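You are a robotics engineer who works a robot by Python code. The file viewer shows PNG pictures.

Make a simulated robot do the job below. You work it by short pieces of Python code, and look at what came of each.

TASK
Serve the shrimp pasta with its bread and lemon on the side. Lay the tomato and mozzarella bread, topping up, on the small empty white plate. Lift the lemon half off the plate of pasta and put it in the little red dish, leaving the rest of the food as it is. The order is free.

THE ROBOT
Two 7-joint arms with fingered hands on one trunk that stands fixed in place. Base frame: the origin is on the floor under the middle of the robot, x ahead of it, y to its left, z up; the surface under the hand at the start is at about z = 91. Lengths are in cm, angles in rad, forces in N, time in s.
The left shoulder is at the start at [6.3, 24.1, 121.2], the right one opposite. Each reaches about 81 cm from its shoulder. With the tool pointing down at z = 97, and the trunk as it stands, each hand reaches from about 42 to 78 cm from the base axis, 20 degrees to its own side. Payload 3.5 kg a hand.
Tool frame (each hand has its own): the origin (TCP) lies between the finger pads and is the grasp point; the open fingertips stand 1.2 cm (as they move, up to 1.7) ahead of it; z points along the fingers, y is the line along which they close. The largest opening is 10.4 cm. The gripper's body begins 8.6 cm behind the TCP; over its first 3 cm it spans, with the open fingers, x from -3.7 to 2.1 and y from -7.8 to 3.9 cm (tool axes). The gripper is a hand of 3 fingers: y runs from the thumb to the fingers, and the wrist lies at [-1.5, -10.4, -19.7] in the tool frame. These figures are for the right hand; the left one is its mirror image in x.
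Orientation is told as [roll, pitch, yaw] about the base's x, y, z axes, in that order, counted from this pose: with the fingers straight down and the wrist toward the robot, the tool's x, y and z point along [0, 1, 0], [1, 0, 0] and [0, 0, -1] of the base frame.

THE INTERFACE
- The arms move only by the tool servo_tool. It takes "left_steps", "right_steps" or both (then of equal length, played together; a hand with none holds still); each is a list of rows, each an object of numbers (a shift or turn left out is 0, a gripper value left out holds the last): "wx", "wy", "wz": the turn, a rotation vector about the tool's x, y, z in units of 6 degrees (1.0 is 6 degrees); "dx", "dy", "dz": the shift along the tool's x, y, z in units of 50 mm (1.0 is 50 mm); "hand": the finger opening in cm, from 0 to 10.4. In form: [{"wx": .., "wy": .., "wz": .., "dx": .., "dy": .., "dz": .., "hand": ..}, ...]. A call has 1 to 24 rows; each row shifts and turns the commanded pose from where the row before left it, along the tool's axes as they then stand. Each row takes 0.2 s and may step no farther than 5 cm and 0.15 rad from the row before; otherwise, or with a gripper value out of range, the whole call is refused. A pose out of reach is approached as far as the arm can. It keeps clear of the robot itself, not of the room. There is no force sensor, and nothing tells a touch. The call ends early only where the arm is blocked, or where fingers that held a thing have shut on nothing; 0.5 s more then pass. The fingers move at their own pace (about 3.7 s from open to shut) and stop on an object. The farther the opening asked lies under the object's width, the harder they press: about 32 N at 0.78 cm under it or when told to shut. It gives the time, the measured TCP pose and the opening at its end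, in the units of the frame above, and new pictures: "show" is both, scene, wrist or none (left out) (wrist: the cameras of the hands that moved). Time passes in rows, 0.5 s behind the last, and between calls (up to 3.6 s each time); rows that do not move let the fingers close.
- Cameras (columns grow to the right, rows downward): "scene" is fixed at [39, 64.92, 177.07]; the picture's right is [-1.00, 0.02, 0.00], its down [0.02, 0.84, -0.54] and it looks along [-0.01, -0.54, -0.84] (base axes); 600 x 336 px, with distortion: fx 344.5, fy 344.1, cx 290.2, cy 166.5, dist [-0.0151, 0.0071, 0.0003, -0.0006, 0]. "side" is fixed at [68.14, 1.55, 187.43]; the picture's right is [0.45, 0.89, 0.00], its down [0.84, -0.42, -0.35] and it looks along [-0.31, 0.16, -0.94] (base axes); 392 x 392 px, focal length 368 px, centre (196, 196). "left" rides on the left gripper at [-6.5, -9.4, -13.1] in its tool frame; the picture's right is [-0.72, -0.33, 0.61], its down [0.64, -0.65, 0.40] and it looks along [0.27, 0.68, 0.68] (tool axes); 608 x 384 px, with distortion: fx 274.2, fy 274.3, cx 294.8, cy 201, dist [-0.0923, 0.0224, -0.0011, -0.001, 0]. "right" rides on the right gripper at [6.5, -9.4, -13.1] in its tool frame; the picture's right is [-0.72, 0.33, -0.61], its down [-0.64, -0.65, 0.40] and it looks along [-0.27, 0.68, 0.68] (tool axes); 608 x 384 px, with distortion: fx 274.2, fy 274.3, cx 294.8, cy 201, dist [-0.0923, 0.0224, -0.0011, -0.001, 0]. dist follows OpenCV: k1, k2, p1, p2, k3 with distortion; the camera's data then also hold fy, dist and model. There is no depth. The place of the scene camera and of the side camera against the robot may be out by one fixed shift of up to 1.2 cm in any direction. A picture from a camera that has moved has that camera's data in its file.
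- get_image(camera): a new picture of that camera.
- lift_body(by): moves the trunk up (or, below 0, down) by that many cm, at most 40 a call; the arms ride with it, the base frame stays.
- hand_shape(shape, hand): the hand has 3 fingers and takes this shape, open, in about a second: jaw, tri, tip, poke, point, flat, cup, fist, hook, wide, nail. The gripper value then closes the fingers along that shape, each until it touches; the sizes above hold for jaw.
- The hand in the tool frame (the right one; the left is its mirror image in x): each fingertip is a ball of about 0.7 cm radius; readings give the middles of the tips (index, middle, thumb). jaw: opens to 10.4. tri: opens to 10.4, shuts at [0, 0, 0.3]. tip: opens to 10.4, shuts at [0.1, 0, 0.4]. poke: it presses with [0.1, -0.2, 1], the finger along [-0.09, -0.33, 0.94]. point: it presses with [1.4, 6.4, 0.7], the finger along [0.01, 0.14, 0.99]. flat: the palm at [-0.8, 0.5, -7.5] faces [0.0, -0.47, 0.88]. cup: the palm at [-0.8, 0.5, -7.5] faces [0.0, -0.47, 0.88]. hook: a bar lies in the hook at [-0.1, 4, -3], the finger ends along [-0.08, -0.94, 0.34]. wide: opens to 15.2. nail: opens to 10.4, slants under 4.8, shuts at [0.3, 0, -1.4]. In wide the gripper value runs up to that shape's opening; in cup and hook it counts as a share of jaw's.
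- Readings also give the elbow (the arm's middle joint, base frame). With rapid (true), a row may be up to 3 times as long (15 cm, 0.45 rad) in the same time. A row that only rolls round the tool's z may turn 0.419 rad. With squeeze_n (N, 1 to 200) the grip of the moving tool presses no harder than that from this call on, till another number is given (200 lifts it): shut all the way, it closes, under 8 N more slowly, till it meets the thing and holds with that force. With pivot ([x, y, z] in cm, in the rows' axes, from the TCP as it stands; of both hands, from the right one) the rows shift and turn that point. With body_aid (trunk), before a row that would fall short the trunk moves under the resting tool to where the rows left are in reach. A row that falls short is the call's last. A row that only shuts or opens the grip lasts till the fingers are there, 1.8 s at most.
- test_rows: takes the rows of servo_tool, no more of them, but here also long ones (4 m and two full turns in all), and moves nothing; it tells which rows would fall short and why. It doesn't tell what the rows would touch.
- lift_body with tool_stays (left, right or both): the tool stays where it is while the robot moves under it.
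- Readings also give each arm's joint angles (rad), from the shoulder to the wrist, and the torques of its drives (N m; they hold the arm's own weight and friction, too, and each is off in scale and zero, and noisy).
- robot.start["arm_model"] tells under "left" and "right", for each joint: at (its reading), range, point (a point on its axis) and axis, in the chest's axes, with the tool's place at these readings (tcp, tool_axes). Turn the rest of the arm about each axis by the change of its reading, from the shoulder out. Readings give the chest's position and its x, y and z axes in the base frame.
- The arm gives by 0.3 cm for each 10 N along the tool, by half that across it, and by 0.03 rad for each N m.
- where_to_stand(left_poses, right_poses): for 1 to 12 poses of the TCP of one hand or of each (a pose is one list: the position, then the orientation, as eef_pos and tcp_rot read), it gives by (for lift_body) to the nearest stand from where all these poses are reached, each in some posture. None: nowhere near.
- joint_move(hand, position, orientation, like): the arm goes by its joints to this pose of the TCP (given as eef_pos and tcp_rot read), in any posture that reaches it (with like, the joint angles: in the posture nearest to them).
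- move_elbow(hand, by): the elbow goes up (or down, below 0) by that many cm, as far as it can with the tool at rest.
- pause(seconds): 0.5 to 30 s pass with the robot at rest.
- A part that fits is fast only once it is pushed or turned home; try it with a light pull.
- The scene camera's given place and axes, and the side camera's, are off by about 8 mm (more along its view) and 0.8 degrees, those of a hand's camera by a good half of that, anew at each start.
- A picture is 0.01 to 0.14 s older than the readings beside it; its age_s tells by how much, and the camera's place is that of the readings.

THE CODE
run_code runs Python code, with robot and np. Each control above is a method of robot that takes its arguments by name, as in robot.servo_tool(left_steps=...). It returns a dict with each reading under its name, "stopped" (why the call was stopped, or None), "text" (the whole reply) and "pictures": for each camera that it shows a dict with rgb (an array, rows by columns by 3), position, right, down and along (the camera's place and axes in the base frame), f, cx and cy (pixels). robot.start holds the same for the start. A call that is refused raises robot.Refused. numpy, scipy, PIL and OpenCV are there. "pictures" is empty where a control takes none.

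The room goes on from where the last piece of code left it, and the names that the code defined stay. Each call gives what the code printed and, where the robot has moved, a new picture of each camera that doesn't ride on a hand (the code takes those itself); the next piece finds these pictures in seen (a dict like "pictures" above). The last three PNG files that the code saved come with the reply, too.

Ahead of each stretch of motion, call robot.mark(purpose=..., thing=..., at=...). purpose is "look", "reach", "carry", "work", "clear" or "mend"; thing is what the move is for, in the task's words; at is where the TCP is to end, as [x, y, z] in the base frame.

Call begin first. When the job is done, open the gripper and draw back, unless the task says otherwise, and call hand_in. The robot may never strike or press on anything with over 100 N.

Request:
begin()

```text
The code runs in /workdir/runs/start0.
time: 0.0
left_eef_pos: [43.99, 35.61, 116.2]
left_tcp_rot: [0.0, 0.0, -0.001]
left_width: 10.37
left_shape: jaw
left_fingertips: [[-0.56, 5.75, 0.3], [1.08, 5.97, 0.4], [0.01, -5.91, 0.18]]
left_joint angles: [1.136, 1.138, -0.302, 2.107, 1.265, -1.854, 0.637]
left_joint torques: [9.37, 4.77, 3.88, -0.01, -0.25, 0.71, 0.04]
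left_elbow: [19.17, 51.29, 116.54]
right_eef_pos: [55.6, -0.5, 113.39]
right_tcp_rot: [0.0, 0.0, 0.001]
right_width: 10.36
right_shape: jaw
right_fingertips: [[0.49, 5.82, 0.34], [-1.04, 5.91, 0.33], [-0.02, -5.9, 0.26]]
right_joint angles: [1.817, 0.201, -1.339, 1.51, -2.087, 1.644, -1.913]
right_joint torques: [14.35, 0.71, 6.08, -0.4, -0.75, -0.27, 0.06]
right_elbow: [36.12, -27.57, 125.77]
trunk travel left (down, up): [-30.9, 44.5]
chest position: [4.29, 0.09, 121.37]
chest axes: [[0.9927, -0.0002, -0.1206], [0.0002, 1.0, 0.0], [0.1206, 0.0, 0.9927]]
at 0 s; pictures: scene, side
```

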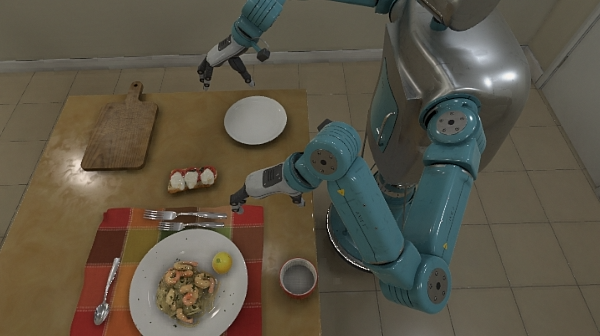

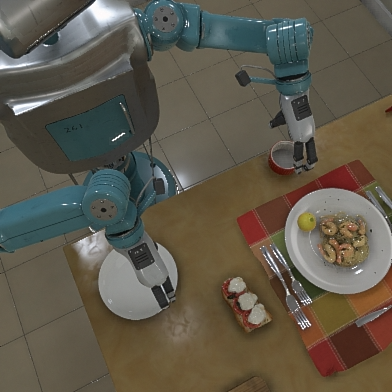

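```python
from PIL import Image
import cv2
print(robot.start.keys())
P={}
for c in ['scene','side','left','right']:
    r=robot.get_image(camera=c)
    p=r['pictures'][c]; P[c]=p
    print(c,{k:v for k,v in p.items() if k!='rgb'})
def save(p,name,s=2,box=None):
    im=Image.fromarray(np.asarray(p['rgb']).astype('uint8'))
    if box: im=im.crop(box)
    im=im.resize((int(im.width*s),int(im.height*s)),Image.LANCZOS); im.save(name)
save(P['left'],'l.png',2);save(P['right'],'r.png',2);save(P['scene'],'s.png',3,(50,60,350,336))
print(robot.start['arm_model'])
```

```text
dict_keys(['stopped', 'text', 'time', 'left_eef_pos', 'left_tcp_rot', 'left_width', 'left_shape', 'left_fingertips', 'left_joint angles', 'left_joint torques', 'left_elbow', 'right_eef_pos', 'right_tcp_rot', 'right_width', 'right_shape', 'right_fingertips', 'right_joint angles', 'right_joint torques', 'right_elbow', 'trunk travel left (down, up)', 'chest position', 'chest axes', 'pictures', 'arm_model'])
scene {'position': array([ 39.  ,  64.92, 177.07]), 'right': array([-0.9998,  0.0214,  0.    ]), 'down': array([ 0.0181,  0.8439, -0.5362]), 'along': array([-0.0115, -0.5361, -0.8441]), 'f': 344.5, 'cx': 290.2, 'cy': 166.5, 'fy': 344.1, 'dist': array([-0.0151,  0.0071,  0.0003, -0.0006,  0.    ]), 'model': 'radial', 'age_s': 0.04}
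side {'position': array([ 68.14,   1.55, 187.43]), 'right': array([0.4516, 0.8922, 0.    ]), 'down': array([ 0.8356, -0.4229, -0.3506]), 'along': array([-0.3128,  0.1583, -0.9365]), 'f': 367.9, 'cx': 196.0, 'cy': 196.0, 'age_s': 0.025}
left {'position': array([ 34.63,  29.27, 129.46]), 'right': array([-0.3278, -0.7185, -0.6135]), 'down': array([-0.651 ,  0.6424, -0.4044]), 'along': array([ 0.6847,  0.2669, -0.6783]), 'f': 274.2, 'cx': 294.8, 'cy': 201.0, 'fy': 274.3, 'dist': array([-0.0923,  0.0224, -0.0011, -0.001 ,  0.    ]), 'model': 'radial', 'age_s': 0.037}
right {'position': array([ 46.15,   6.15, 126.45]), 'right': array([ 0.3252, -0.7191,  0.6142]), 'down': array([-0.6535, -0.6403, -0.4037]), 'along': array([ 0.6836, -0.27  , -0.6781]), 'f': 274.2, 'cx': 294.8, 'cy': 201.0, 'fy': 274.3, 'dist': array([-0.0923,  0.0224, -0.0011, -0.001 ,  0.    ]), 'model': 'radial', 'age_s': 0.048}
{'left': {'at': [1.13603, 1.13743, -0.30247, 2.10626, 1.26449, -1.85424, 0.63687], 'range': [[-1.15192, 2.96706], [-0.40143, 2.56563], [-2.56563, 2.56563], [0.03491, 2.51327], [-2.86234, 2.86234], [-2.00713, 2.00713], [-3.00197, 3.00197]], 'point': [[2.0, 17.35, 0.0], [2.0, 24.05, 0.0], [5.45, 32.26, -1.6], [15.35, 51.06, -3.17], [20.46, 48.04, 4.06], [27.32, 37.24, 18.01], [31.14, 37.24, 14.05]], 'axis': [[0.0, -1.0, 0.0], [0.4212, 0.0, 0.907], [-0.3809, -0.9076, 0.1769], [0.6603, -0.4009, -0.635], [-0.3623, 0.5706, -0.737], [-0.4281, -0.8043, -0.4122], [-0.6935, -0.0001, 0.7204]], 'slides': [False, False, False, False, False, False, False], 'tcp': [40.07, 35.73, -0.32], 'tool_axes': [[-0.0004, 1.0, -0.0003], [0.9927, 0.0004, 0.1203], [0.1203, -0.0002, -0.9927]]}, 'right': {'at': [1.81689, 0.20124, -1.33884, 1.51023, -2.08741, 1.6441, -1.91201], 'range': [[-1.15192, 2.96706], [-0.40143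, 2.56563], [-2.56563, 2.56563], [0.03491, 2.51327], [-2.86234, 2.86234], [-2.00713, 2.00713], [-3.00197, 3.00197]], 'point': [[2.0, -17.35, 0.0], [2.0, -24.05, 0.0], [10.6, -25.86, 2.16], [31.04, -27.34, 7.98], [35.44, -19.71, 11.15], [39.03, -1.92, 16.53], [42.85, -1.92, 12.57]], 'axis': [[0.0, -1.0, 0.0], [0.2436, 0.0, -0.9699], [0.9503, -0.1999, 0.2387], [-0.2817, -0.2253, 0.9327], [0.1899, 0.9397, 0.2843], [-0.6787, 0.3349, -0.6536], [0.6936, -0.0002, -0.7204]], 'slides': [False, False, False, False, False, False, False], 'tcp': [51.78, -0.41, -1.79], 'tool_axes': [[0.0003, 1.0, 0.0001], [0.9927, -0.0003, 0.1204], [0.1204, 0.0, -0.9927]]}}
at 0 s; pictures: l.png, r.png, s.png
```

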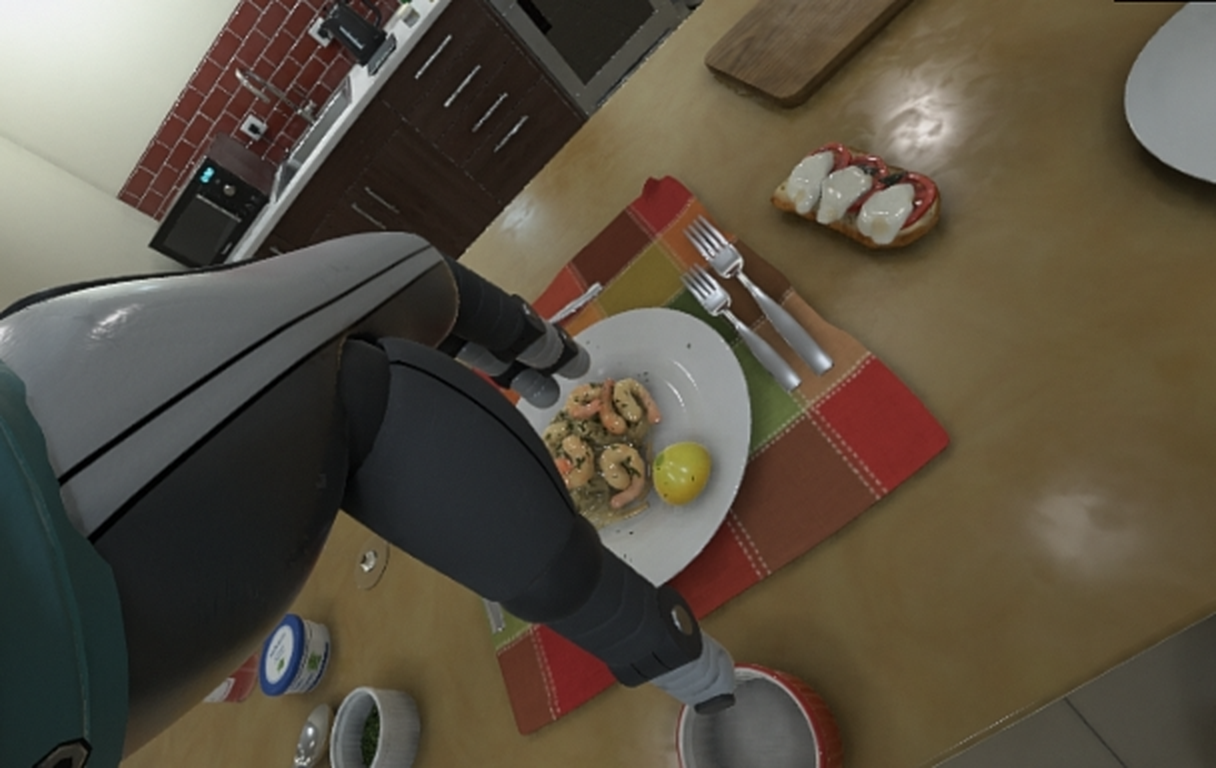

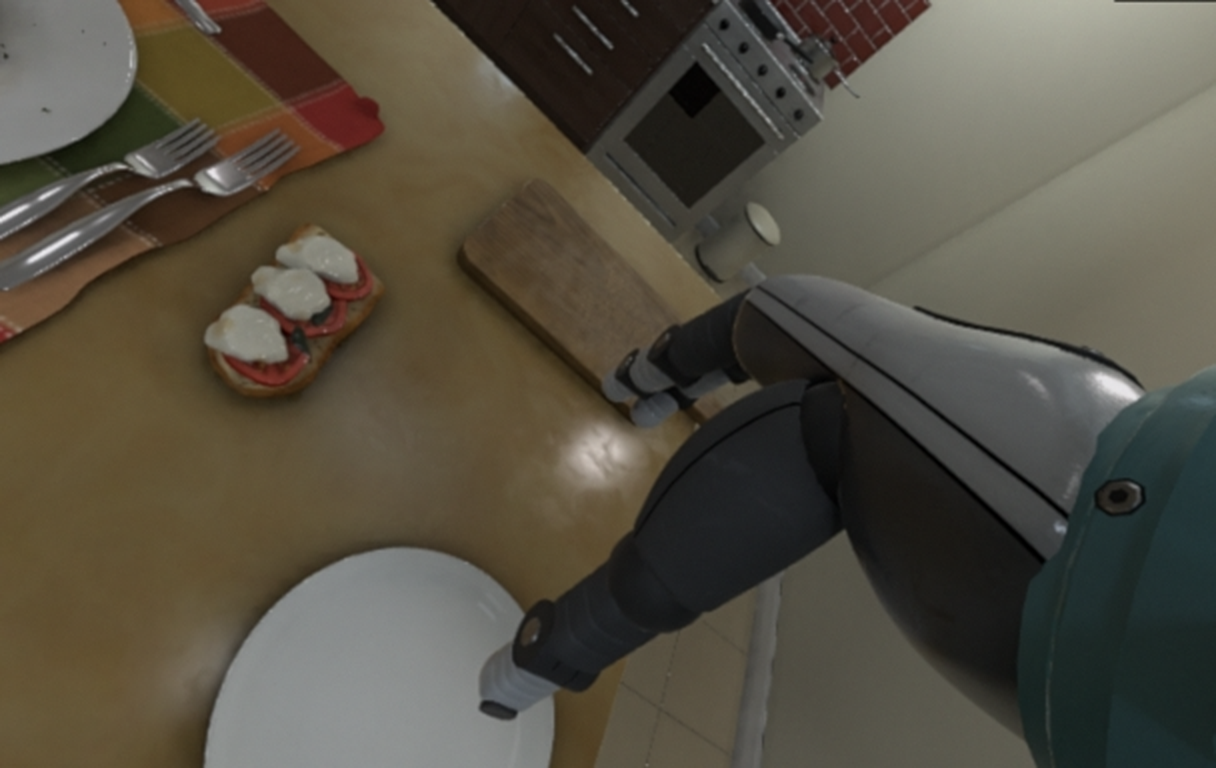

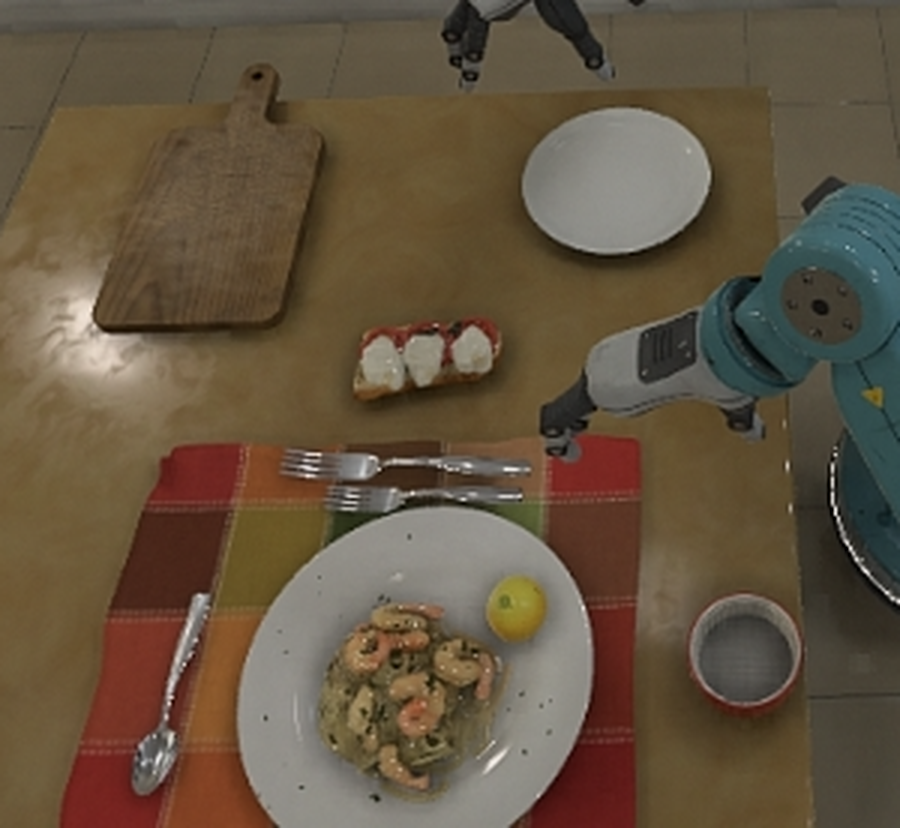

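```python
from scipy.spatial.transform import Rotation as Rot
def K(p): return np.array([[p['f'],0,p['cx']],[0,p.get('fy',p['f']),p['cy']],[0,0,1.]])
def D(p): return np.array(p.get('dist',np.zeros(5)),float)
def CR(p): return np.array([p['right'],p['down'],p['along']],float)
def ray(p,u,v):
    n=cv2.undistortPointsIter(np.array([[[u,v]]],float),K(p),D(p),None,None,(3,100,1e-9))[0,0]
    d=CR(p).T@np.array([n[0],n[1],1]); return np.array(p['position'],float),d/np.linalg.norm(d)
def onz(p,u,v,z):
    o,d=ray(p,u,v); return o+d*(z-o[2])/d[2]
def proj(p,X):
    X=np.atleast_2d(np.array(X,float)); Xc=(X-p['position'])@CR(p).T
    return cv2.projectPoints(Xc,np.zeros(3),np.zeros(3),K(p),D(p))[0][:,0]
def tri(obs):
    A=np.zeros((3,3));b=np.zeros(3);rs=[]
    for p,u,v in obs:
        o,d=ray(p,u,v);M=np.eye(3)-np.outer(d,d);A+=M;b+=M@o;rs.append((o,M))
    X=np.linalg.solve(A,b); return X.round(2),[round(float(np.linalg.norm(M@(X-o))),2) for o,M in rs]
save(P['left'],'l.png',5,(290,50,490,270));save(P['right'],'r.png',8,(90,100,210,210));save(P['side'],'s.png',5,(200,130,392,345))
```

```text
at 0 s; pictures: l.png, r.png, s.png
```

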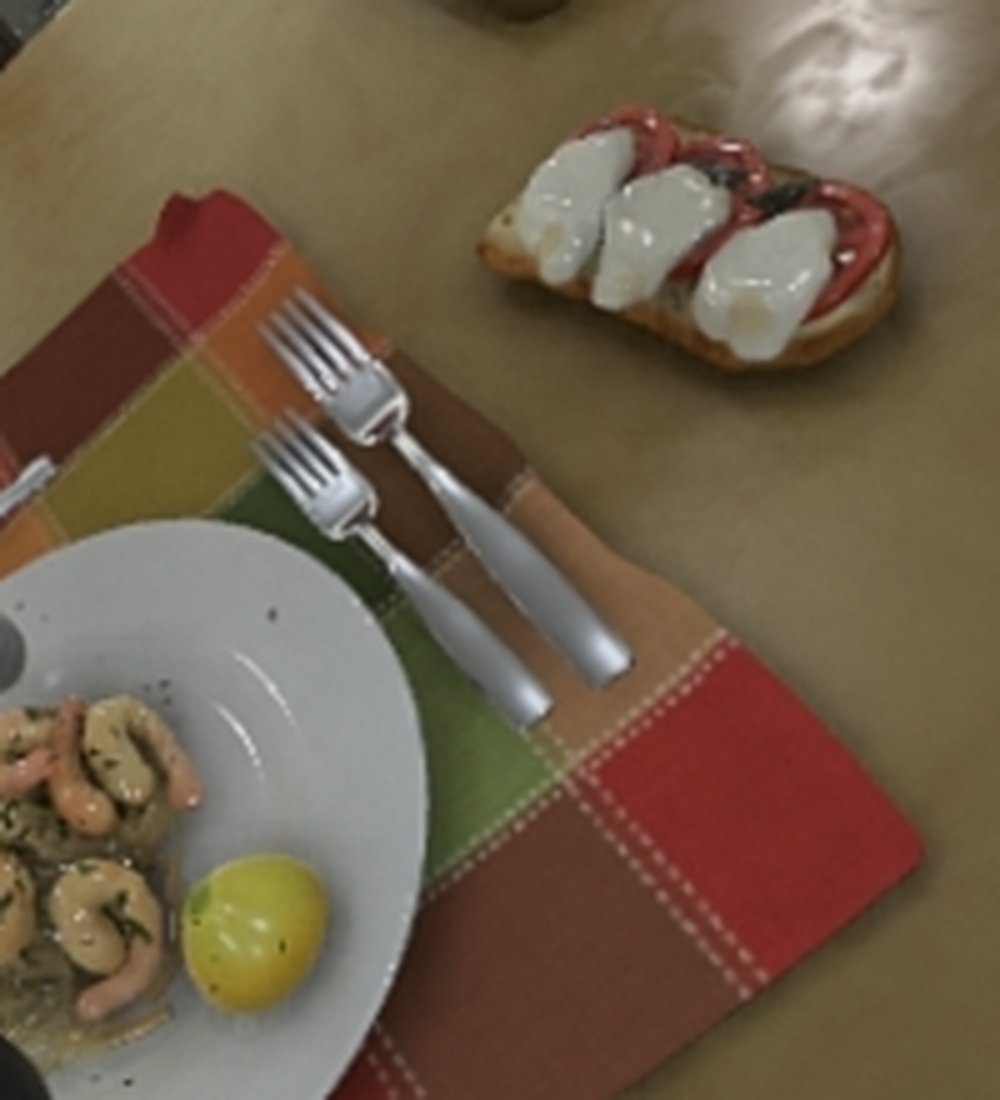

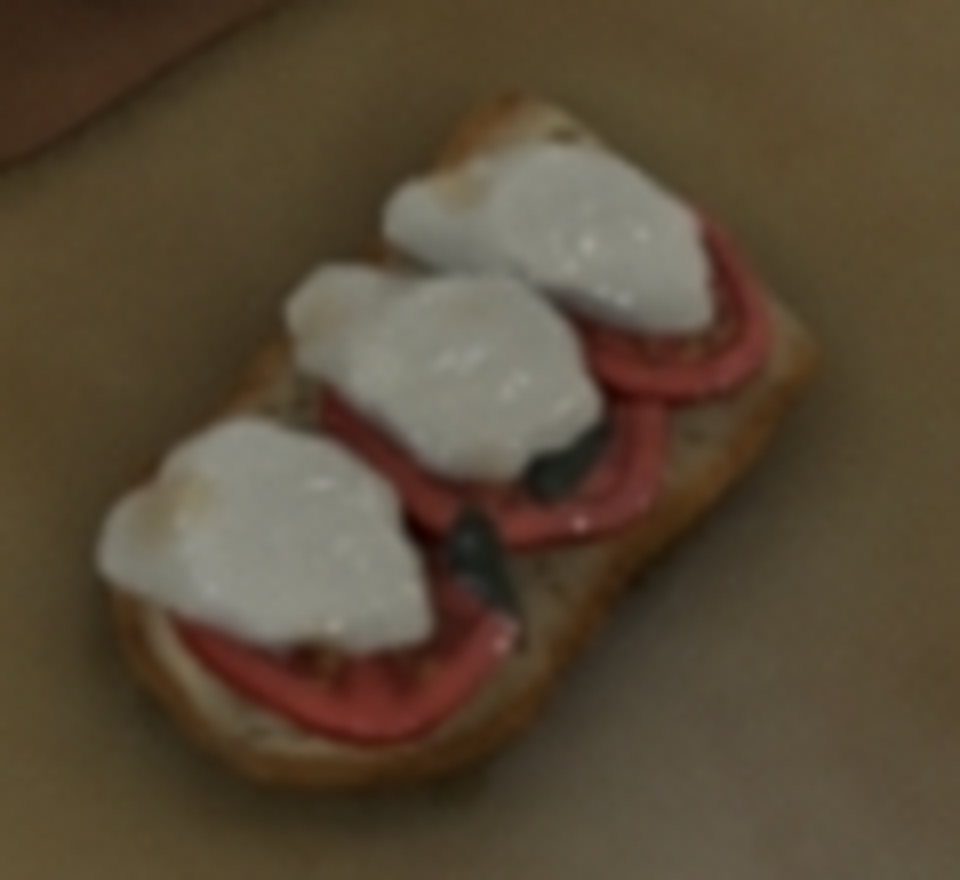

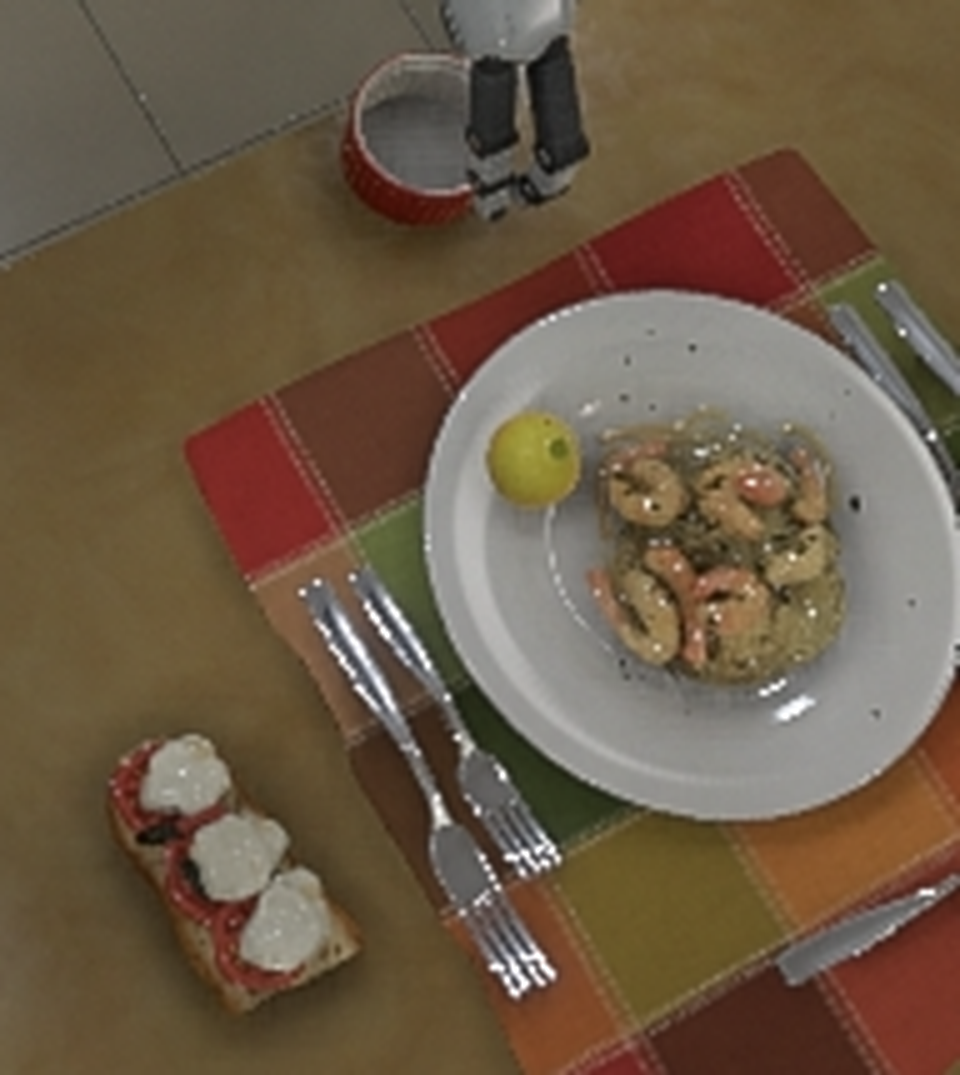

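```python
L=lambda x,y:('left',290+x/5-.5,50+y/5-.5)
Sd=lambda x,y:('side',200+x/5-.5,130+y/5-.5)
Sc=lambda x,y:('scene',50+x/3-.5,60+y/3-.5)
R8=lambda x,y:('right',90+x/8-.5,100+y/8-.5)
R2=lambda x,y:('right',x/2-.5,y/2-.5)
L2=lambda x,y:('left',x/2-.5,y/2-.5)
pts={'cross':[L(572,770),Sd(345,535),Sc(546,500)],
'corner':[L(922,850),Sd(184,445),Sc(638,438)],
'st1':[L(755,985),Sd(268,397),Sc(640,497)],
'st2':[L(730,637),Sd(252,585),R2(7,333)],
'f1':[L(618,678),Sd(312,585),Sc(530,467)],
'f2':[L(540,720),Sd(360,573),Sc(522,495)],
'nub':[L(200,898),Sd(558,447),Sc(505,602)],
'bc':[L(480,250),R8(515,95),Sd(360,945),Sc(357,395)],
'bs':[L(508,218),R8(563,133),Sd(338,950)],
'b1':[L(780,200),R8(478,555),Sd(158,832),Sc(455,330)],
'b2':[L(718,175),R8(565,465),Sd(192,878),Sc(425,329)],
'ps':[L(272,612),R2(46,109),Sd(688,710),Sc(409,537)],
'n1':[L(392,432),R2(193,183),Sd(443,822),Sc(383,464)],
'n2':[L(360,528),R2(124,165),Sd(468,752),Sc(404,497)],
'ch1':[L(750,315),R8(175,505)],
'ch3':[L(552,238),R8(460,190)],
'cross2':[L(195,345),R2(283,104),Sd(638,1040),Sc(235,503)],
}
for k,v in pts.items(): print(k,tri([(P[c],a,b) for c,a,b in v]))
from scipy.optimize import least_squares
def adj(p,x):
    q=dict(p);M=Rot.from_rotvec(x[3:]).as_matrix();q['position']=np.array(p['position'])+x[:3]
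    for a in('right','down','along'): q[a]=M@p[a]
    return q
def BA(P,pts):
    cams=sorted({c for v in pts.values() for c,_,_ in v}); names=list(pts)
    X0=np.array([tri([(P[c],a,b) for c,a,b in pts[k]])[0] for k in names])
    n=len(cams)
    def f(x):
        Q={c:adj(P[c],x[6*i:6*i+6]) for i,c in enumerate(cams)};X=x[6*n:].reshape(-1,3);r=[]
        for i,c in enumerate(cams):
            s=(0.7,0.009) if c in('scene','side') else (0.28,0.005)
            r+=list(x[6*i:6*i+3]/s[0])+list(x[6*i+3:6*i+6]/s[1])
        for k,Xk in zip(names,X):
            for c,a,b in pts[k]: r+=list((proj(Q[c],Xk)[0]-[a,b])/0.6)
        return np.array(r)
    s=least_squares(f,np.r_[np.zeros(6*n),X0.ravel()],loss='soft_l1')
    Q={c:adj(P[c],s.x[6*i:6*i+6]) for i,c in enumerate(cams)}
    for i,c in enumerate(cams): print(c,s.x[6*i:6*i+3].round(2),np.degrees(s.x[6*i+3:6*i+6]).round(2))
    for k in names: print(k,tri([(Q[c],a,b) for c,a,b in pts[k]]))
    return Q
Q=BA(P,pts)
save(P['left'],'l.png',8,(320,300,440,384));save(P['scene'],'r.png',8,(200,235,330,310));save(P['side'],'s.png',8,(85,230,195,330))
```

```text
cross (array([54.85, 29.17, 93.33]), [1.03, 0.58, 1.43])
corner (array([46.89, 23.99, 93.97]), [0.84, 0.54, 1.3])
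st1 (array([46.63, 29.28, 93.69]), [1.08, 0.44, 1.38])
st2 (array([55.85, 22.96, 93.39]), [0.09, 0.69, 0.67])
f1 (array([56.34, 26.28, 93.49]), [0.78, 0.62, 1.27])
f2 (array([56.9 , 28.8 , 93.39]), [0.88, 0.64, 1.34])
nub (array([56.53, 39.55, 97.89]), [1.1, 0.6, 1.3])
bc (array([72.8 , 18.92, 94.33]), [0.74, 0.78, 0.59, 1.55])
bs (array([73.01, 17.59, 95.05]), [0.24, 0.57, 0.49])
b1 (array([64.12, 12.95, 95.72]), [0.64, 0.79, 0.22, 1.44])
b2 (array([66.63, 13.16, 95.81]), [0.56, 0.63, 0.4, 1.12])
ps (array([67.78, 34.36, 94.26]), [1.81, 2.0, 5.97, 3.34])
n1 (array([69.75, 25.54, 93.47]), [0.81, 0.84, 0.71, 1.62])
n2 (array([67.53, 28.58, 93.19]), [0.85, 0.89, 0.61, 1.63])
ch1 (array([62.84, 15.91, 95.  ]), [0.1, 0.1])
ch3 (array([70.58, 17.3 , 95.16]), [0.3, 0.3])
cross2 (array([82.44, 28.61, 92.58]), [0.86, 0.6, 0.95, 1.53])
left [-0.    0.17 -0.09] [-0.04  0.45  0.17]
right [-0.21 -0.14  0.17] [ 0.06 -0.35 -0.15]
scene [ 0.79 -0.08  0.19] [ 0.17 -1.13  0.07]
side [ 0.84 -0.05 -0.94] [-0.36 -0.26  0.28]
cross (array([56.47, 28.85, 91.32]), [0.12, 0.04, 0.11])
corner (array([48.29, 23.47, 91.81]), [0.13, 0.08, 0.12])
st1 (array([48.01, 28.93, 91.53]), [0.07, 0.04, 0.06])
st2 (array([56.57, 22.99, 91.77]), [0.11, 0.06, 0.06])
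f1 (array([58.  , 25.88, 91.53]), [0.08, 0.01, 0.08])
f2 (array([58.57, 28.48, 91.45]), [0.01, 0.01, 0.0])
nub (array([58.08, 39.51, 96.23]), [0.07, 0.11, 0.11])
bc (array([74.5 , 18.73, 93.12]), [0.08, 0.09, 0.06, 0.07])
bs (array([74.15, 17.48, 93.71]), [0.02, 0.06, 0.05])
b1 (array([65.68, 12.57, 94.35]), [0.03, 0.13, 0.26, 0.14])
b2 (array([68.24, 12.8 , 94.48]), [0.13, 0.14, 0.11, 0.33])
ps (array([69.19, 34.46, 93.13]), [1.82, 1.48, 5.21, 2.3])
n1 (array([71.3 , 25.5 , 92.31]), [0.08, 0.04, 0.04, 0.08])
n2 (array([69.  , 28.59, 92.06]), [0.11, 0.01, 0.11, 0.07])
ch1 (array([63.2 , 15.99, 94.26]), [0.09, 0.09])
ch3 (array([71.18, 17.41, 94.33]), [0.04, 0.04])
cross2 (array([84.19, 28.65, 91.57]), [0.11, 0.15, 0.11, 0.07])
at 0 s; pictures: l.png, r.png, s.png
```

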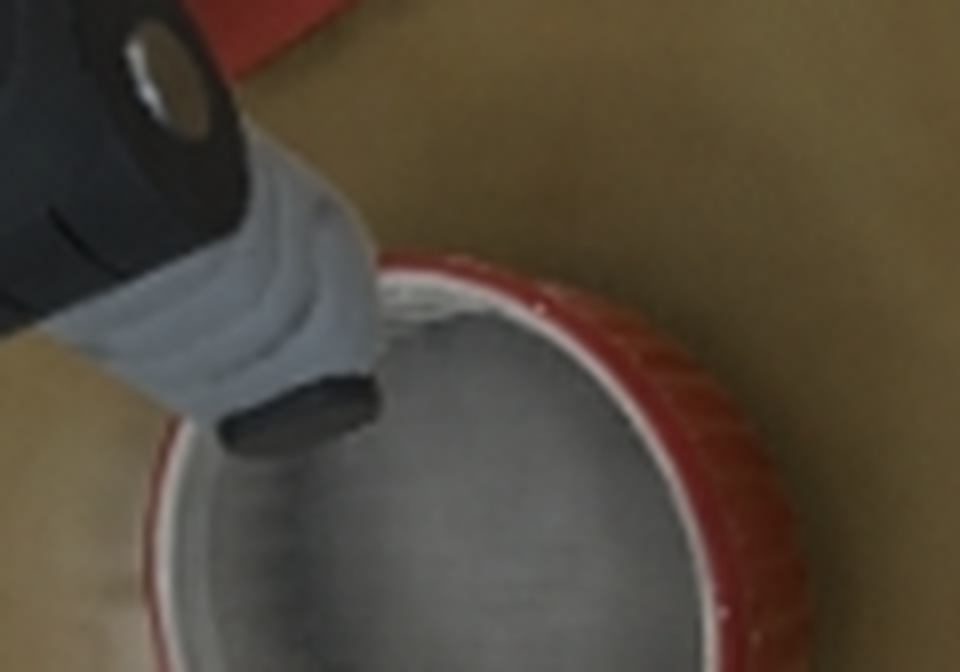

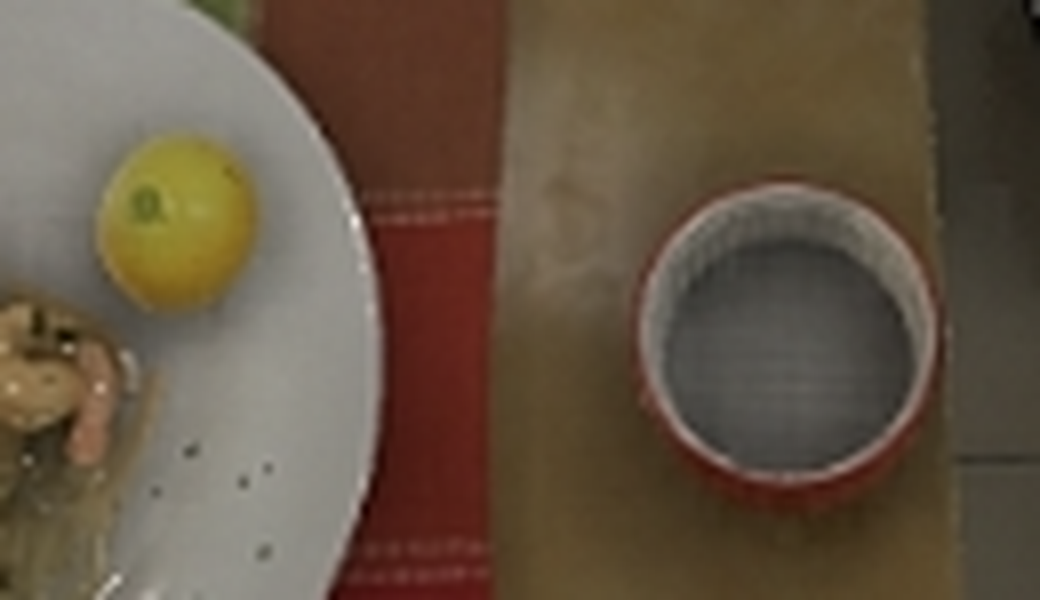

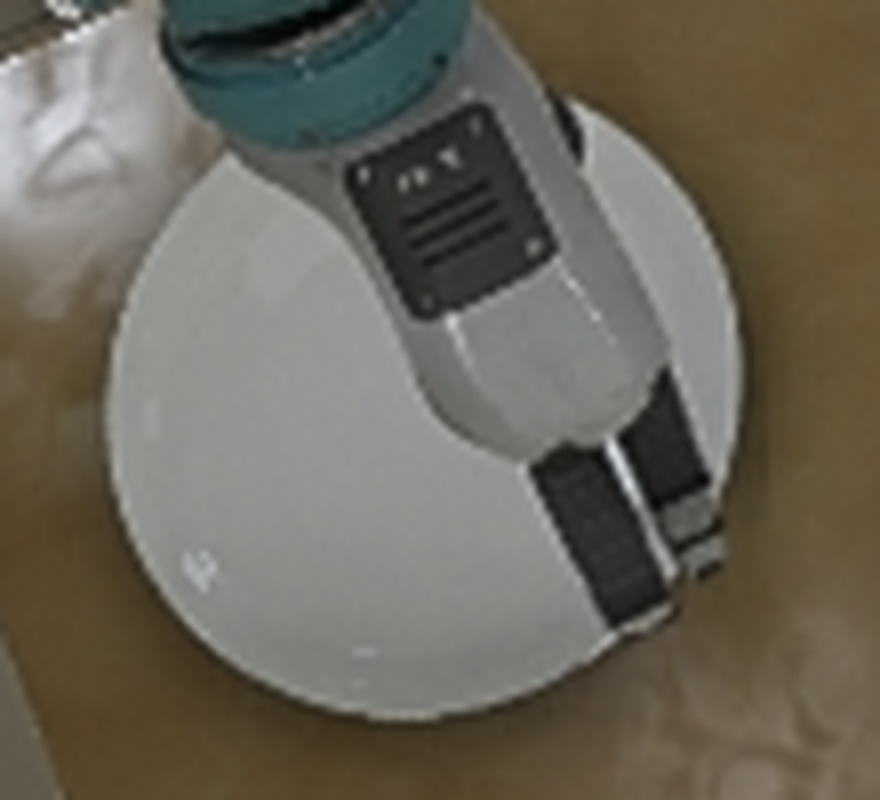

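```python
pts['ps']=[L(272,612),R2(46,109),Sc(409,537)]
import io,contextlib
with contextlib.redirect_stdout(io.StringIO()) as fo: Q=BA(P,pts)
print(fo.getvalue())
def circ(obs,z0,Q=Q):
    def f(x): return [np.linalg.norm(onz(Q[c],u,v,x[2])[:2]-x[:2])-x[3] for c,u,v in obs]
    m=np.mean([onz(Q[c],u,v,z0) for c,u,v in obs],0)
    s=least_squares(f,[m[0],m[1],z0,5]);return s.x.round(2),np.std(s.fun).round(2)
L8=lambda x,y:('left',320+x/8-.5,300+y/8-.5)
Sc8=lambda x,y:('scene',200+x/8-.5,235+y/8-.5)
Sd8=lambda x,y:('side',85+x/8-.5,230+y/8-.5)
print('dish',circ([L8(400,275),L8(520,315),L8(640,420),L8(710,620),L8(162,560),L8(185,430),L8(175,650),Sc8(785,190),Sc8(645,330),Sc8(932,330),Sc8(790,480),Sc8(685,440),Sc8(890,232),Sd(357,130),Sd(420,59),Sd(430,193),Sd(380,177)],96))
print('plate',circ([Sd8(105,410),Sd8(228,153),Sd8(400,720),Sd8(190,630),Sd8(743,380),Sd8(670,180),Sd8(600,645),R2(400,547),R2(207,750),R2(260,620),R2(553,720),R2(500,586),Sc(522,185),Sc(711,175),Sc(620,107),Sc(615,254)],93))
print('big',circ([Sd(424,530),Sd(660,290),Sd(740,820),Sd(500,705),L(180,520),L(428,800),L(335,1090),Sc(445,506),Sc(593,660),Sc(238,710),R2(136,50),R2(10,163)],94))
print('lemon ctr',tri([(Q[c],a,b) for c,a,b in [L(255,932),Sd(534,459),Sc8(178,224)]]))
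for z in (93.5,):
  for o in [L(326,915),L(245,1011),L(183,935),L(270,854),L(300,980),Sd(487,460),Sd(580,462),Sd(535,411),Sd(535,508),Sc8(98,230),Sc8(257,210),Sc8(185,134),Sc8(170,313)]:
    print(o[0],onz(Q[o[0]],o[1],o[2],z).round(2))
print('bread')
for o in [R8(515,95),R8(820,355),R8(640,565),R8(520,730),R8(330,790),R8(190,735),R8(120,620),R8(265,350),L(480,250),L(730,370),L(830,355),L(900,270),Sd(110,790),Sd(150,735),Sd(205,738),Sd(245,795),Sd(360,945),Sd(235,1012),Sd(165,900)]:
    print(o[0],onz(Q[o[0]],o[1],o[2],92.6).round(2))
print('shrimp tail',tri([(Q[c],a,b) for c,a,b in [L(90,1010),Sd(660,448),Sc8(85,455)]]))
print('shrimp tail2',tri([(Q[c],a,b) for c,a,b in [L(187,800),Sd(597,575),Sc(438,612)]]))
print('speck',tri([(Q[c],a,b) for c,a,b in [L(128,1082),Sd(624,398),Sc8(192,451)]]))
print('lemon speck',tri([(Q[c],a,b) for c,a,b in [L(283,946),Sc8(231,173)]]))
```

```text
left [ 0.01  0.2  -0.13] [-0.02  0.45  0.15]
right [-0.24 -0.15  0.23] [ 0.05 -0.31 -0.1 ]
scene [ 0.75 -0.11  0.16] [ 0.21 -1.16  0.07]
side [ 0.85 -0.06 -0.83] [-0.36 -0.26  0.23]
cross (array([56.48, 28.88, 91.29]), [0.12, 0.02, 0.11])
corner (array([48.3 , 23.51, 91.79]), [0.13, 0.08, 0.13])
st1 (array([48.02, 28.97, 91.51]), [0.07, 0.04, 0.06])
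st2 (array([56.57, 23.03, 91.71]), [0.11, 0.08, 0.06])
f1 (array([58.02, 25.92, 91.49]), [0.09, 0.01, 0.08])
f2 (array([58.59, 28.51, 91.41]), [0.01, 0.01, 0.01])
nub (array([58.1 , 39.55, 96.21]), [0.07, 0.09, 0.09])
bc (array([74.53, 18.75, 93.06]), [0.08, 0.08, 0.04, 0.07])
bs (array([74.19, 17.51, 93.64]), [0.02, 0.05, 0.05])
b1 (array([65.7 , 12.59, 94.28]), [0.03, 0.13, 0.25, 0.13])
b2 (array([68.26, 12.82, 94.42]), [0.13, 0.14, 0.1, 0.33])
ps (array([67.7 , 32.83, 93.22]), [0.07, 0.08, 0.11])
n1 (array([71.32, 25.53, 92.27]), [0.07, 0.04, 0.07, 0.09])
n2 (array([69.02, 28.62, 92.02]), [0.1, 0.03, 0.1, 0.06])
ch1 (array([63.21, 16.01, 94.2 ]), [0.08, 0.08])
ch3 (array([71.2 , 17.44, 94.28]), [0.04, 0.04])
cross2 (array([84.23, 28.68, 91.51]), [0.12, 0.17, 0.13, 0.07])

dish (array([39.2 , 43.69, 95.57,  4.18]), np.float64(0.11))
plate (array([51.09, -6.22, 93.45,  9.91]), np.float64(0.13))
big (array([65.24, 44.25, 93.48, 14.03]), np.float64(0.13))
lemon ctr (array([57.73, 39.31, 93.41]), [0.05, 0.1, 0.06])
left [56.62 37.11 93.5 ]
left [55.72 40.86 93.5 ]
left [59.36 41.44 93.5 ]
left [59.67 37.56 93.5 ]
left [55.4  38.86 93.5 ]
side [56.61 36.96 93.5 ]
side [58.89 41.26 93.5 ]
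side [55.45 40.67 93.5 ]
side [59.94 37.81 93.5 ]
scene [60.19 39.51 93.5 ]
scene [55.33 39.02 93.5 ]
scene [57.76 36.56 93.5 ]
scene [57.75 42.1  93.5 ]
bread
right [74.99 18.87 92.6 ]
right [75.02 11.73 92.6 ]
right [68.73 11.13 92.6 ]
right [64.8  10.53 92.6 ]
right [61.99 11.84 92.6 ]
right [61.33 13.78 92.6 ]
right [62.09 15.7  92.6 ]
right [67.34 17.67 92.6 ]
left [75.11 18.67 92.6 ]
left [63.26 17.12 92.6 ]
left [61.24 15.09 92.6 ]
left [61.95 11.89 92.6 ]
side [62.62 11.42 92.6 ]
side [61.13 14.49 92.6 ]
side [62.5  16.89 92.6 ]
side [65.85 17.32 92.6 ]
side [74.53 18.81 92.6 ]
side [74.47 11.9  92.6 ]
side [68.46 11.36 92.6 ]
shrimp tail (array([60.07, 45.97, 92.49]), [0.06, 0.07, 0.07])
shrimp tail2 (array([64.38, 39.19, 92.52]), [0.06, 0.08, 0.09])
speck (array([56.9 , 45.87, 92.43]), [0.04, 0.11, 0.08])
lemon speck (array([55.88, 38.35, 94.96]), [0.07, 0.07])
at 0 s; pictures: none, as the robot has not moved
```

```python
d=np.radians
def w(**k):
    try: print(k,'\n  ->',robot.where_to_stand(**k)['text'])
    except Exception as e: print('ERR',e)
w(right_poses=[[68,14.5,92.5,0,0,d(97)],[51.1,-6.2,93.5,0,0,d(97)]])
w(left_poses=[[68,14.5,92.5,0,0,d(-83)],[68,14.5,100,0,0,d(-83)],[51.1,-6.2,93.5,0,0,d(-83)]])
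w(left_poses=[[57.7,39.3,93.8,0,0,d(-57)],[39.2,43.7,94.5,0,0,d(-57)]])
w(left_poses=[[57.7,39.3,93.8,0,0,d(-57)],[39.2,43.7,94.5,0,0,d(-57)],[39.2,43.7,102,0,0,d(-57)],[68,14.5,92.5,0,0,d(-83)],[68,14.5,100,0,0,d(-83)],[51.1,-6.2,93.5,0,0,d(-83)]])
R0=np.array([[0,1,0],[1,0,0],[0,0,-1.]]).T
def Rm(rpy): return Rot.from_euler('xyz',rpy).as_matrix()@R0
def rpy(R): return Rot.from_matrix(R@R0.T).as_euler('xyz')
for t in (10,20,30):
    R=Rot.from_euler('z',d(7)).as_matrix()@Rot.from_euler('y',d(-t)).as_matrix()@Rm([0,0,d(90)])
    w(right_poses=[[68,14.5,92.5]+[round(float(a),3) for a in rpy(R)]])
```

```text
{'right_poses': [[68, 14.5, 92.5, 0, 0, np.float64(1.6929693744344996)], [51.1, -6.2, 93.5, 0, 0, np.float64(1.6929693744344996)]]} 
  -> by: None
{'left_poses': [[68, 14.5, 92.5, 0, 0, np.float64(-1.4486232791552935)], [68, 14.5, 100, 0, 0, np.float64(-1.4486232791552935)], [51.1, -6.2, 93.5, 0, 0, np.float64(-1.4486232791552935)]]} 
  -> by: None
{'left_poses': [[57.7, 39.3, 93.8, 0, 0, np.float64(-0.9948376736367679)], [39.2, 43.7, 94.5, 0, 0, np.float64(-0.9948376736367679)]]} 
  -> by: -20.0
{'left_poses': [[57.7, 39.3, 93.8, 0, 0, np.float64(-0.9948376736367679)], [39.2, 43.7, 94.5, 0, 0, np.float64(-0.9948376736367679)], [39.2, 43.7, 102, 0, 0, np.float64(-0.9948376736367679)], [68, 14.5, 92.5, 0, 0, np.float64(-1.4486232791552935)], [68, 14.5, 100, 0, 0, np.float64(-1.4486232791552935)], [51.1, -6.2, 93.5, 0, 0, np.float64(-1.4486232791552935)]]} 
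  -> by: None
{'right_poses': [[68, 14.5, 92.5, -0.175, 0.0, 1.693]]} 
  -> by: None
{'right_poses': [[68, 14.5, 92.5, -0.349, 0.0, 1.693]]} 
  -> by: None
{'right_poses': [[68, 14.5, 92.5, -0.524, 0.0, 1.693]]} 
  -> by: -30.0
at 0 s; pictures: scene, side
```

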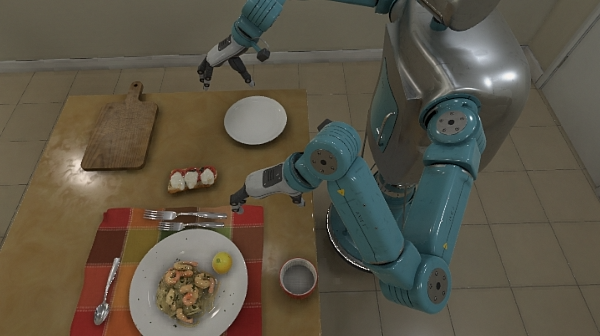

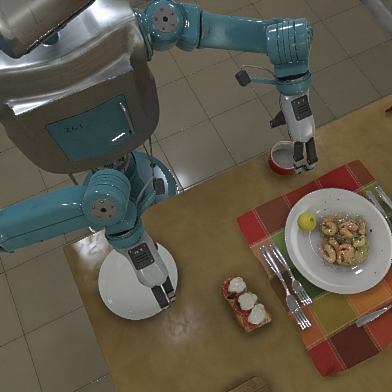

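```python
AM=robot.start['arm_model']
def fk(h,q,chest):
    m=AM[h];R=np.eye(3);t=np.zeros(3);pts_=[]
    for i in range(7):
        a=np.array(m['axis'][i]);a=a/np.linalg.norm(a);p=np.array(m['point'][i])
        pts_.append(R@p+t)
        Ri=Rot.from_rotvec(a*(q[i]-m['at'][i])).as_matrix()
        t=R@(p-Ri@p)+t;R=R@Ri
    cp,cR=chest
    return cp+cR@(R@np.array(m['tcp'])+t), cR@R@np.array(m['tool_axes']).T, [cp+cR@p for p in pts_]
def chest_of(r): return np.array(r['chest position'],float),np.array(r['chest axes'],float).T
ch=chest_of(robot.start)
print(fk('left',robot.start['left_joint angles'],ch)[:2])
def ik(h,p,R,chest,q0=None,n=1,margin=0.03):
    rg=np.array(AM[h]['range']);lo=rg[:,0]+margin;hi=rg[:,1]-margin;best=None
    for k in range(n):
        q=np.clip(np.array(q0 if q0 is not None else AM[h]['at']),lo+1e-3,hi-1e-3) if k==0 else np.random.uniform(lo,hi)
        def f(q):
            a,b,_=fk(h,q,chest);return np.r_[a-p,20*Rot.from_matrix(b@R.T).as_rotvec()]
        s=least_squares(f,q,bounds=(lo,hi),max_nfev=60);e=np.linalg.norm(s.fun)
        if best is None or e<best[0]-1e-2: best=(round(e,2),s.x.round(2))
        if e<0.01:break
    return best
for yaw in (0,-20,-40,-57,-70):
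    print('lemon',yaw,ik('left',[57.7,39.3,93.8],Rm([0,0,d(yaw)]),ch),'dish',ik('left',[39.2,43.7,94.5],Rm([0,0,d(yaw)]),ch))
for yaw in (-60,-83):
    print('bread',yaw,ik('left',[68,14.5,92.5],Rm([0,0,d(yaw)]),ch),'plate',ik('left',[51.1,-6.2,93.5],Rm([0,0,d(yaw)]),ch))
def ws(h,*poses):
    try: return robot.where_to_stand(**{h+'_poses':[[float(a) for a in list(p)+list(rpy(R))] for p,R in poses]})['text']
    except Exception as e: return str(e)
for yaw in (-50,-60,-70,-83):
    print(yaw,ws('left',([68,14.5,92.5],Rm([0,0,d(yaw)]))),ws('left',([51.1,-6.2,93.5],Rm([0,0,d(yaw)]))))
```

```text
(array([ 44.02066473,  35.81005486, 116.23683171]), array([[ 3.67746609e-05,  9.99961568e-01,  2.97145803e-04],
       [ 1.00000014e+00, -6.84438522e-05, -8.32971285e-05],
       [-1.08861450e-04,  2.97229954e-04, -9.99961488e-01]]))
lemon 0 (np.float64(0.11), array([ 0.82,  0.93, -0.54,  1.59,  0.87, -1.2 ,  0.35])) dish (np.float64(0.0), array([ 0.54,  1.84, -0.86,  2.2 ,  0.99, -0.56,  0.86]))
lemon -20 (np.float64(0.0), array([ 1.19,  1.1 , -1.1 ,  1.45,  1.39, -0.91, -0.06])) dish (np.float64(0.0), array([ 0.44,  1.86, -0.79,  2.06,  1.66, -0.4 , -0.06]))
lemon -40 (np.float64(0.84), array([ 1.04,  0.89, -0.66,  1.15,  1.48, -1.24, -0.7 ])) dish (np.float64(1.79), array([ 0.23,  1.71, -0.45,  1.86,  2.02, -0.72, -0.69]))
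lemon -57 (np.float64(0.0), array([ 1.18,  0.88, -0.84,  1.  ,  1.68, -1.31, -1.06])) dish (np.float64(0.0), array([ 0.33,  1.68, -0.54,  1.76,  2.24, -0.87, -1.17]))
lemon -70 (np.float64(1.61), array([ 1.11,  0.81, -0.64,  1.  ,  1.57, -1.46, -1.24])) dish (np.float64(0.0), array([ 0.37,  1.52, -0.43,  1.66,  2.13, -1.16, -1.3 ]))
bread -60 (np.float64(3.32), array([ 1.2 ,  0.35, -0.81,  0.99,  1.19, -1.12, -0.66])) plate (np.float64(0.01), array([ 1.15,  0.17, -1.08,  1.5 ,  0.95, -1.22,  0.06]))
bread -83 (np.float64(2.89), array([ 1.48,  0.08, -0.78,  0.2 ,  1.42, -1.3 , -1.48])) plate (np.float64(0.25), array([ 1.2 ,  0.14, -1.06,  1.31,  1.26, -1.23, -0.49]))
-50 by: -30.0 by: -30.0
-60 by: -30.0 by: -30.0
-70 by: -30.0 by: -30.0
-83 by: -30.0 by: -30.0
at 0 s; pictures: scene, side
```

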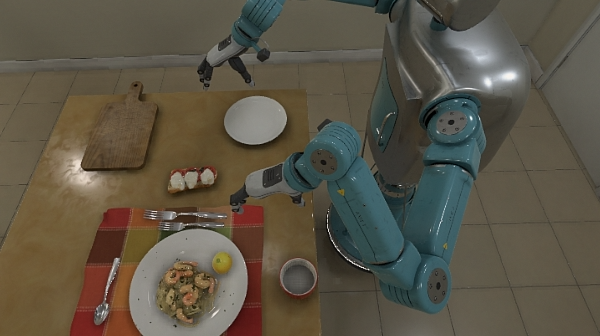

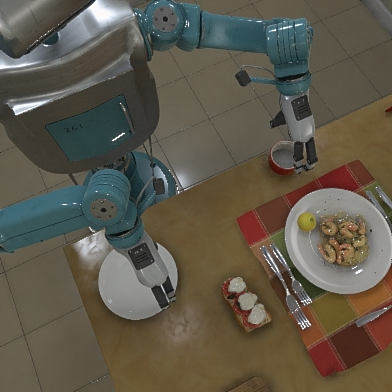

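```python
def orth(M):
    u,_,v=np.linalg.svd(M);return u@v
for h in AM: AM[h]['tool_axes']=orth(np.array(AM[h]['tool_axes'])).tolist()
def chest_of(r): return np.array(r['chest position'],float),orth(np.array(r['chest axes'],float).T)
ch=chest_of(robot.start)
def ik(h,p,R,chest,q0=None,margin=0.03):
    rg=np.array(AM[h]['range']);lo=rg[:,0]+margin;hi=rg[:,1]-margin
    q=np.array(q0 if q0 is not None else AM[h]['at'],float)
    def f(q):
        a,b,_=fk(h,q,chest);return np.r_[a-p,20*Rot.from_matrix(b@R.T).as_rotvec()]
    for it in range(60):
        e=f(q)
        if np.linalg.norm(e)<0.01:break
        J=np.array([(f(q+1e-4*np.eye(7)[i])-e)/1e-4 for i in range(7)]).T
        dq=-J.T@np.linalg.solve(J@J.T+2*np.eye(6),e);dq*=min(1,0.2/np.abs(dq).max());q=np.clip(q+dq,lo,hi)
    return round(float(np.linalg.norm(e)),2),q.round(2)
def pose(r,h): return np.array(r[h+'_eef_pos'],float),Rm(r[h+'_tcp_rot'])
def row(a,b,hand=None):
    dp=a[1].T@(np.array(b[0],float)-a[0])/5;wv=Rot.from_matrix(a[1].T@b[1]).as_rotvec()/d(6)
    r=dict(zip(['dx','dy','dz','wx','wy','wz'],map(float,np.r_[dp,wv])))
    if hand is not None:r['hand']=float(hand)
    return r
def rows_of(start,ps):
    out=[];a=start
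    for b in ps:
        out.append(row(a,b,b[2] if len(b)>2 else None));a=(np.array(b[0],float),b[1])
    return out
last=robot.start
def test(h,ps):
    try: print(robot.test_rows(**{h+'_steps':rows_of(pose(last,h),ps)})['text'])
    except Exception as e: print('ERR',e)
Y=lambda a:Rm([0,0,d(a)])
test('left',[([57.7,39.3,102],Y(-57)),([57.7,39.3,93.8],Y(-57)),([57.7,39.3,101],Y(-57)),([39.2,43.7,101],Y(-57)),([39.2,43.7,94],Y(-57))])
def RB(t,yaw=7,s=-90): return Rot.from_euler('z',d(yaw)).as_matrix()@Rot.from_euler('y',d(-t)).as_matrix()@Rm([0,0,d(s)])
for t in (0,10,15,20):
    print('tilt',t,ik('left',[67.6,14.4,92.3],RB(t),ch))
    test('left',[([67.6,14.4,100],RB(t)),([67.6,14.4,92.3],RB(t))])
print(ik('left',[51.1,-6.2,93.3],RB(10),ch))
```

```text
every row is in reach
left fingertips at the last pose, as now bent (base frame): [[41.9, 38.6, 93.8], [43.4, 39.5, 93.7], [36.0, 48.7, 93.9]]
tilt 0 (2.84, array([ 1.5 ,  0.05, -0.73,  0.12,  1.37, -1.32, -1.52]))
left hand would fall short: row 1, 2 (row 1: the arm is stretched; short by 3.0 cm and 0.122 rad; the last pose is in reach with the trunk moved by -10.0 cm; with body_aid the robot looks for a place from which the rows are in reach)
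left fingertips at the last pose, as now bent (base frame): [[67.8, 8.7, 92.1], [69.5, 8.8, 92.0], [67.0, 20.4, 92.2]]
tilt 10 (0.38, array([ 1.46,  0.07, -0.73,  0.2 ,  1.36, -1.24, -1.58]))
left hand would fall short: row 2 (row 2: the arm is stretched; short by 2.9 cm and 0.0 rad; the last pose is in reach with the trunk moved by -15.0 cm; with body_aid the robot looks for a place from which the rows are in reach)
left fingertips at the last pose, as now bent (base frame): [[67.9, 8.7, 92.0], [69.6, 8.8, 92.2], [67.0, 20.4, 92.2]]
tilt 15 (0.0, array([ 1.33,  0.2 , -0.76,  0.59,  1.34, -1.21, -1.42]))
every row is in reach
left fingertips at the last pose, as now bent (base frame): [[67.9, 8.7, 92.0], [69.6, 8.8, 92.3], [67.0, 20.4, 92.2]]
tilt 20 (0.0, array([ 1.25,  0.28, -0.79,  0.81,  1.31, -1.15, -1.34]))
every row is in reach
left fingertips at the last pose, as now bent (base frame): [[68.0, 8.7, 91.9], [69.6, 8.8, 92.4], [67.1, 20.4, 92.2]]
(0.0, array([ 1.13,  0.16, -1.04,  1.47,  1.05, -1.22, -0.45]))
at 0 s; pictures: scene, side
```

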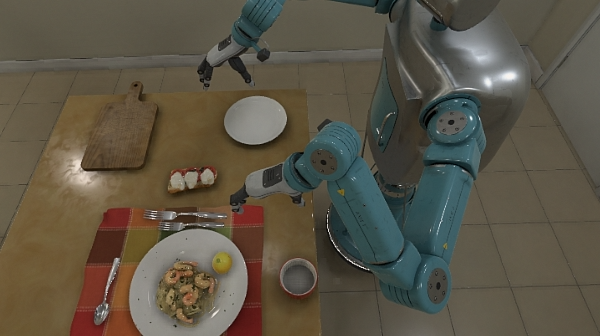

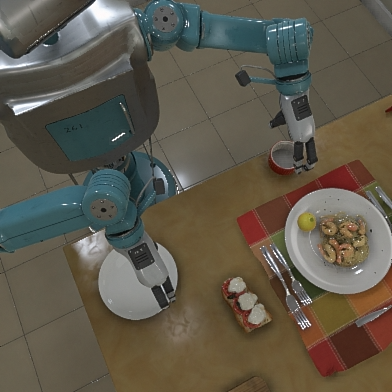

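```python
def test2(pl,pr):
    try: print(robot.test_rows(left_steps=rows_of(pose(last,'left'),pl),right_steps=rows_of(pose(last,'right'),pr))['text'])
    except Exception as e: print('ERR',e)
for yw in (7,20,35):
    pl=[([67.6,14.4,100],RB(17)),([67.6,14.4,92.3],RB(17)),([67.6,14.4,98],RB(17)),([51.1,-6.2,98],RB(17,yw)),([51.1,-6.2,93],RB(17,yw))]
    test2(pl,[([48,-30,115],Y(0))]*5)
    e,q=ik('left',[51.1,-6.2,93],RB(17,yw),ch);print(e,q,np.round(fk('left',q,ch)[2],1)[[3,5]])
save(P['right'],'r.png',5,(90,260,300,384));save(P['scene'],'s.png',8,(180,20,300,150))
r=robot.get_image(camera='scene')
save(P['left'],'l.png',10,(290,190,390,290))
```

```text
every row is in reach
left fingertips at the last pose, as now bent (base frame): [[51.5, -11.9, 92.7], [53.1, -11.8, 93.1], [50.6, -0.2, 92.9]]
right fingertips at the last pose, as now bent (base frame): [[53.7, -29.3, 114.7], [53.8, -31.0, 114.6], [42.0, -29.9, 114.8]]
0.0 [ 1.12  0.19 -1.1   1.57  0.93 -1.16 -0.4 ] [[ 32.3  27.3 105.9]
 [ 45.5   3.5 112.5]]
every row is in reach
left fingertips at the last pose, as now bent (base frame): [[52.8, -11.7, 92.7], [54.4, -11.2, 93.1], [49.3, -0.5, 92.9]]
right fingertips at the last pose, as now bent (base frame): [[53.7, -29.3, 114.7], [53.8, -31.0, 114.6], [42.0, -29.9, 114.8]]
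0.0 [ 1.12  0.18 -1.15  1.62  0.74 -1.21 -0.08] [[ 32.3  26.9 105.8]
 [ 43.5   2.1 112.1]]
every row is in reach
left fingertips at the last pose, as now bent (base frame): [[54.2, -11.1, 92.7], [55.6, -10.2, 93.1], [47.9, -1.2, 92.9]]
right fingertips at the last pose, as now bent (base frame): [[53.7, -29.3, 114.7], [53.8, -31.0, 114.6], [42.0, -29.9, 114.8]]
0.0 [ 1.14  0.14 -1.21  1.64  0.56 -1.32  0.26] [[ 3.260e+01  2.570e+01  1.061e+02]
 [ 4.160e+01 -1.000e-01  1.122e+02]]
at 0 s; pictures: scene, side, r.png, s.png, l.png
```

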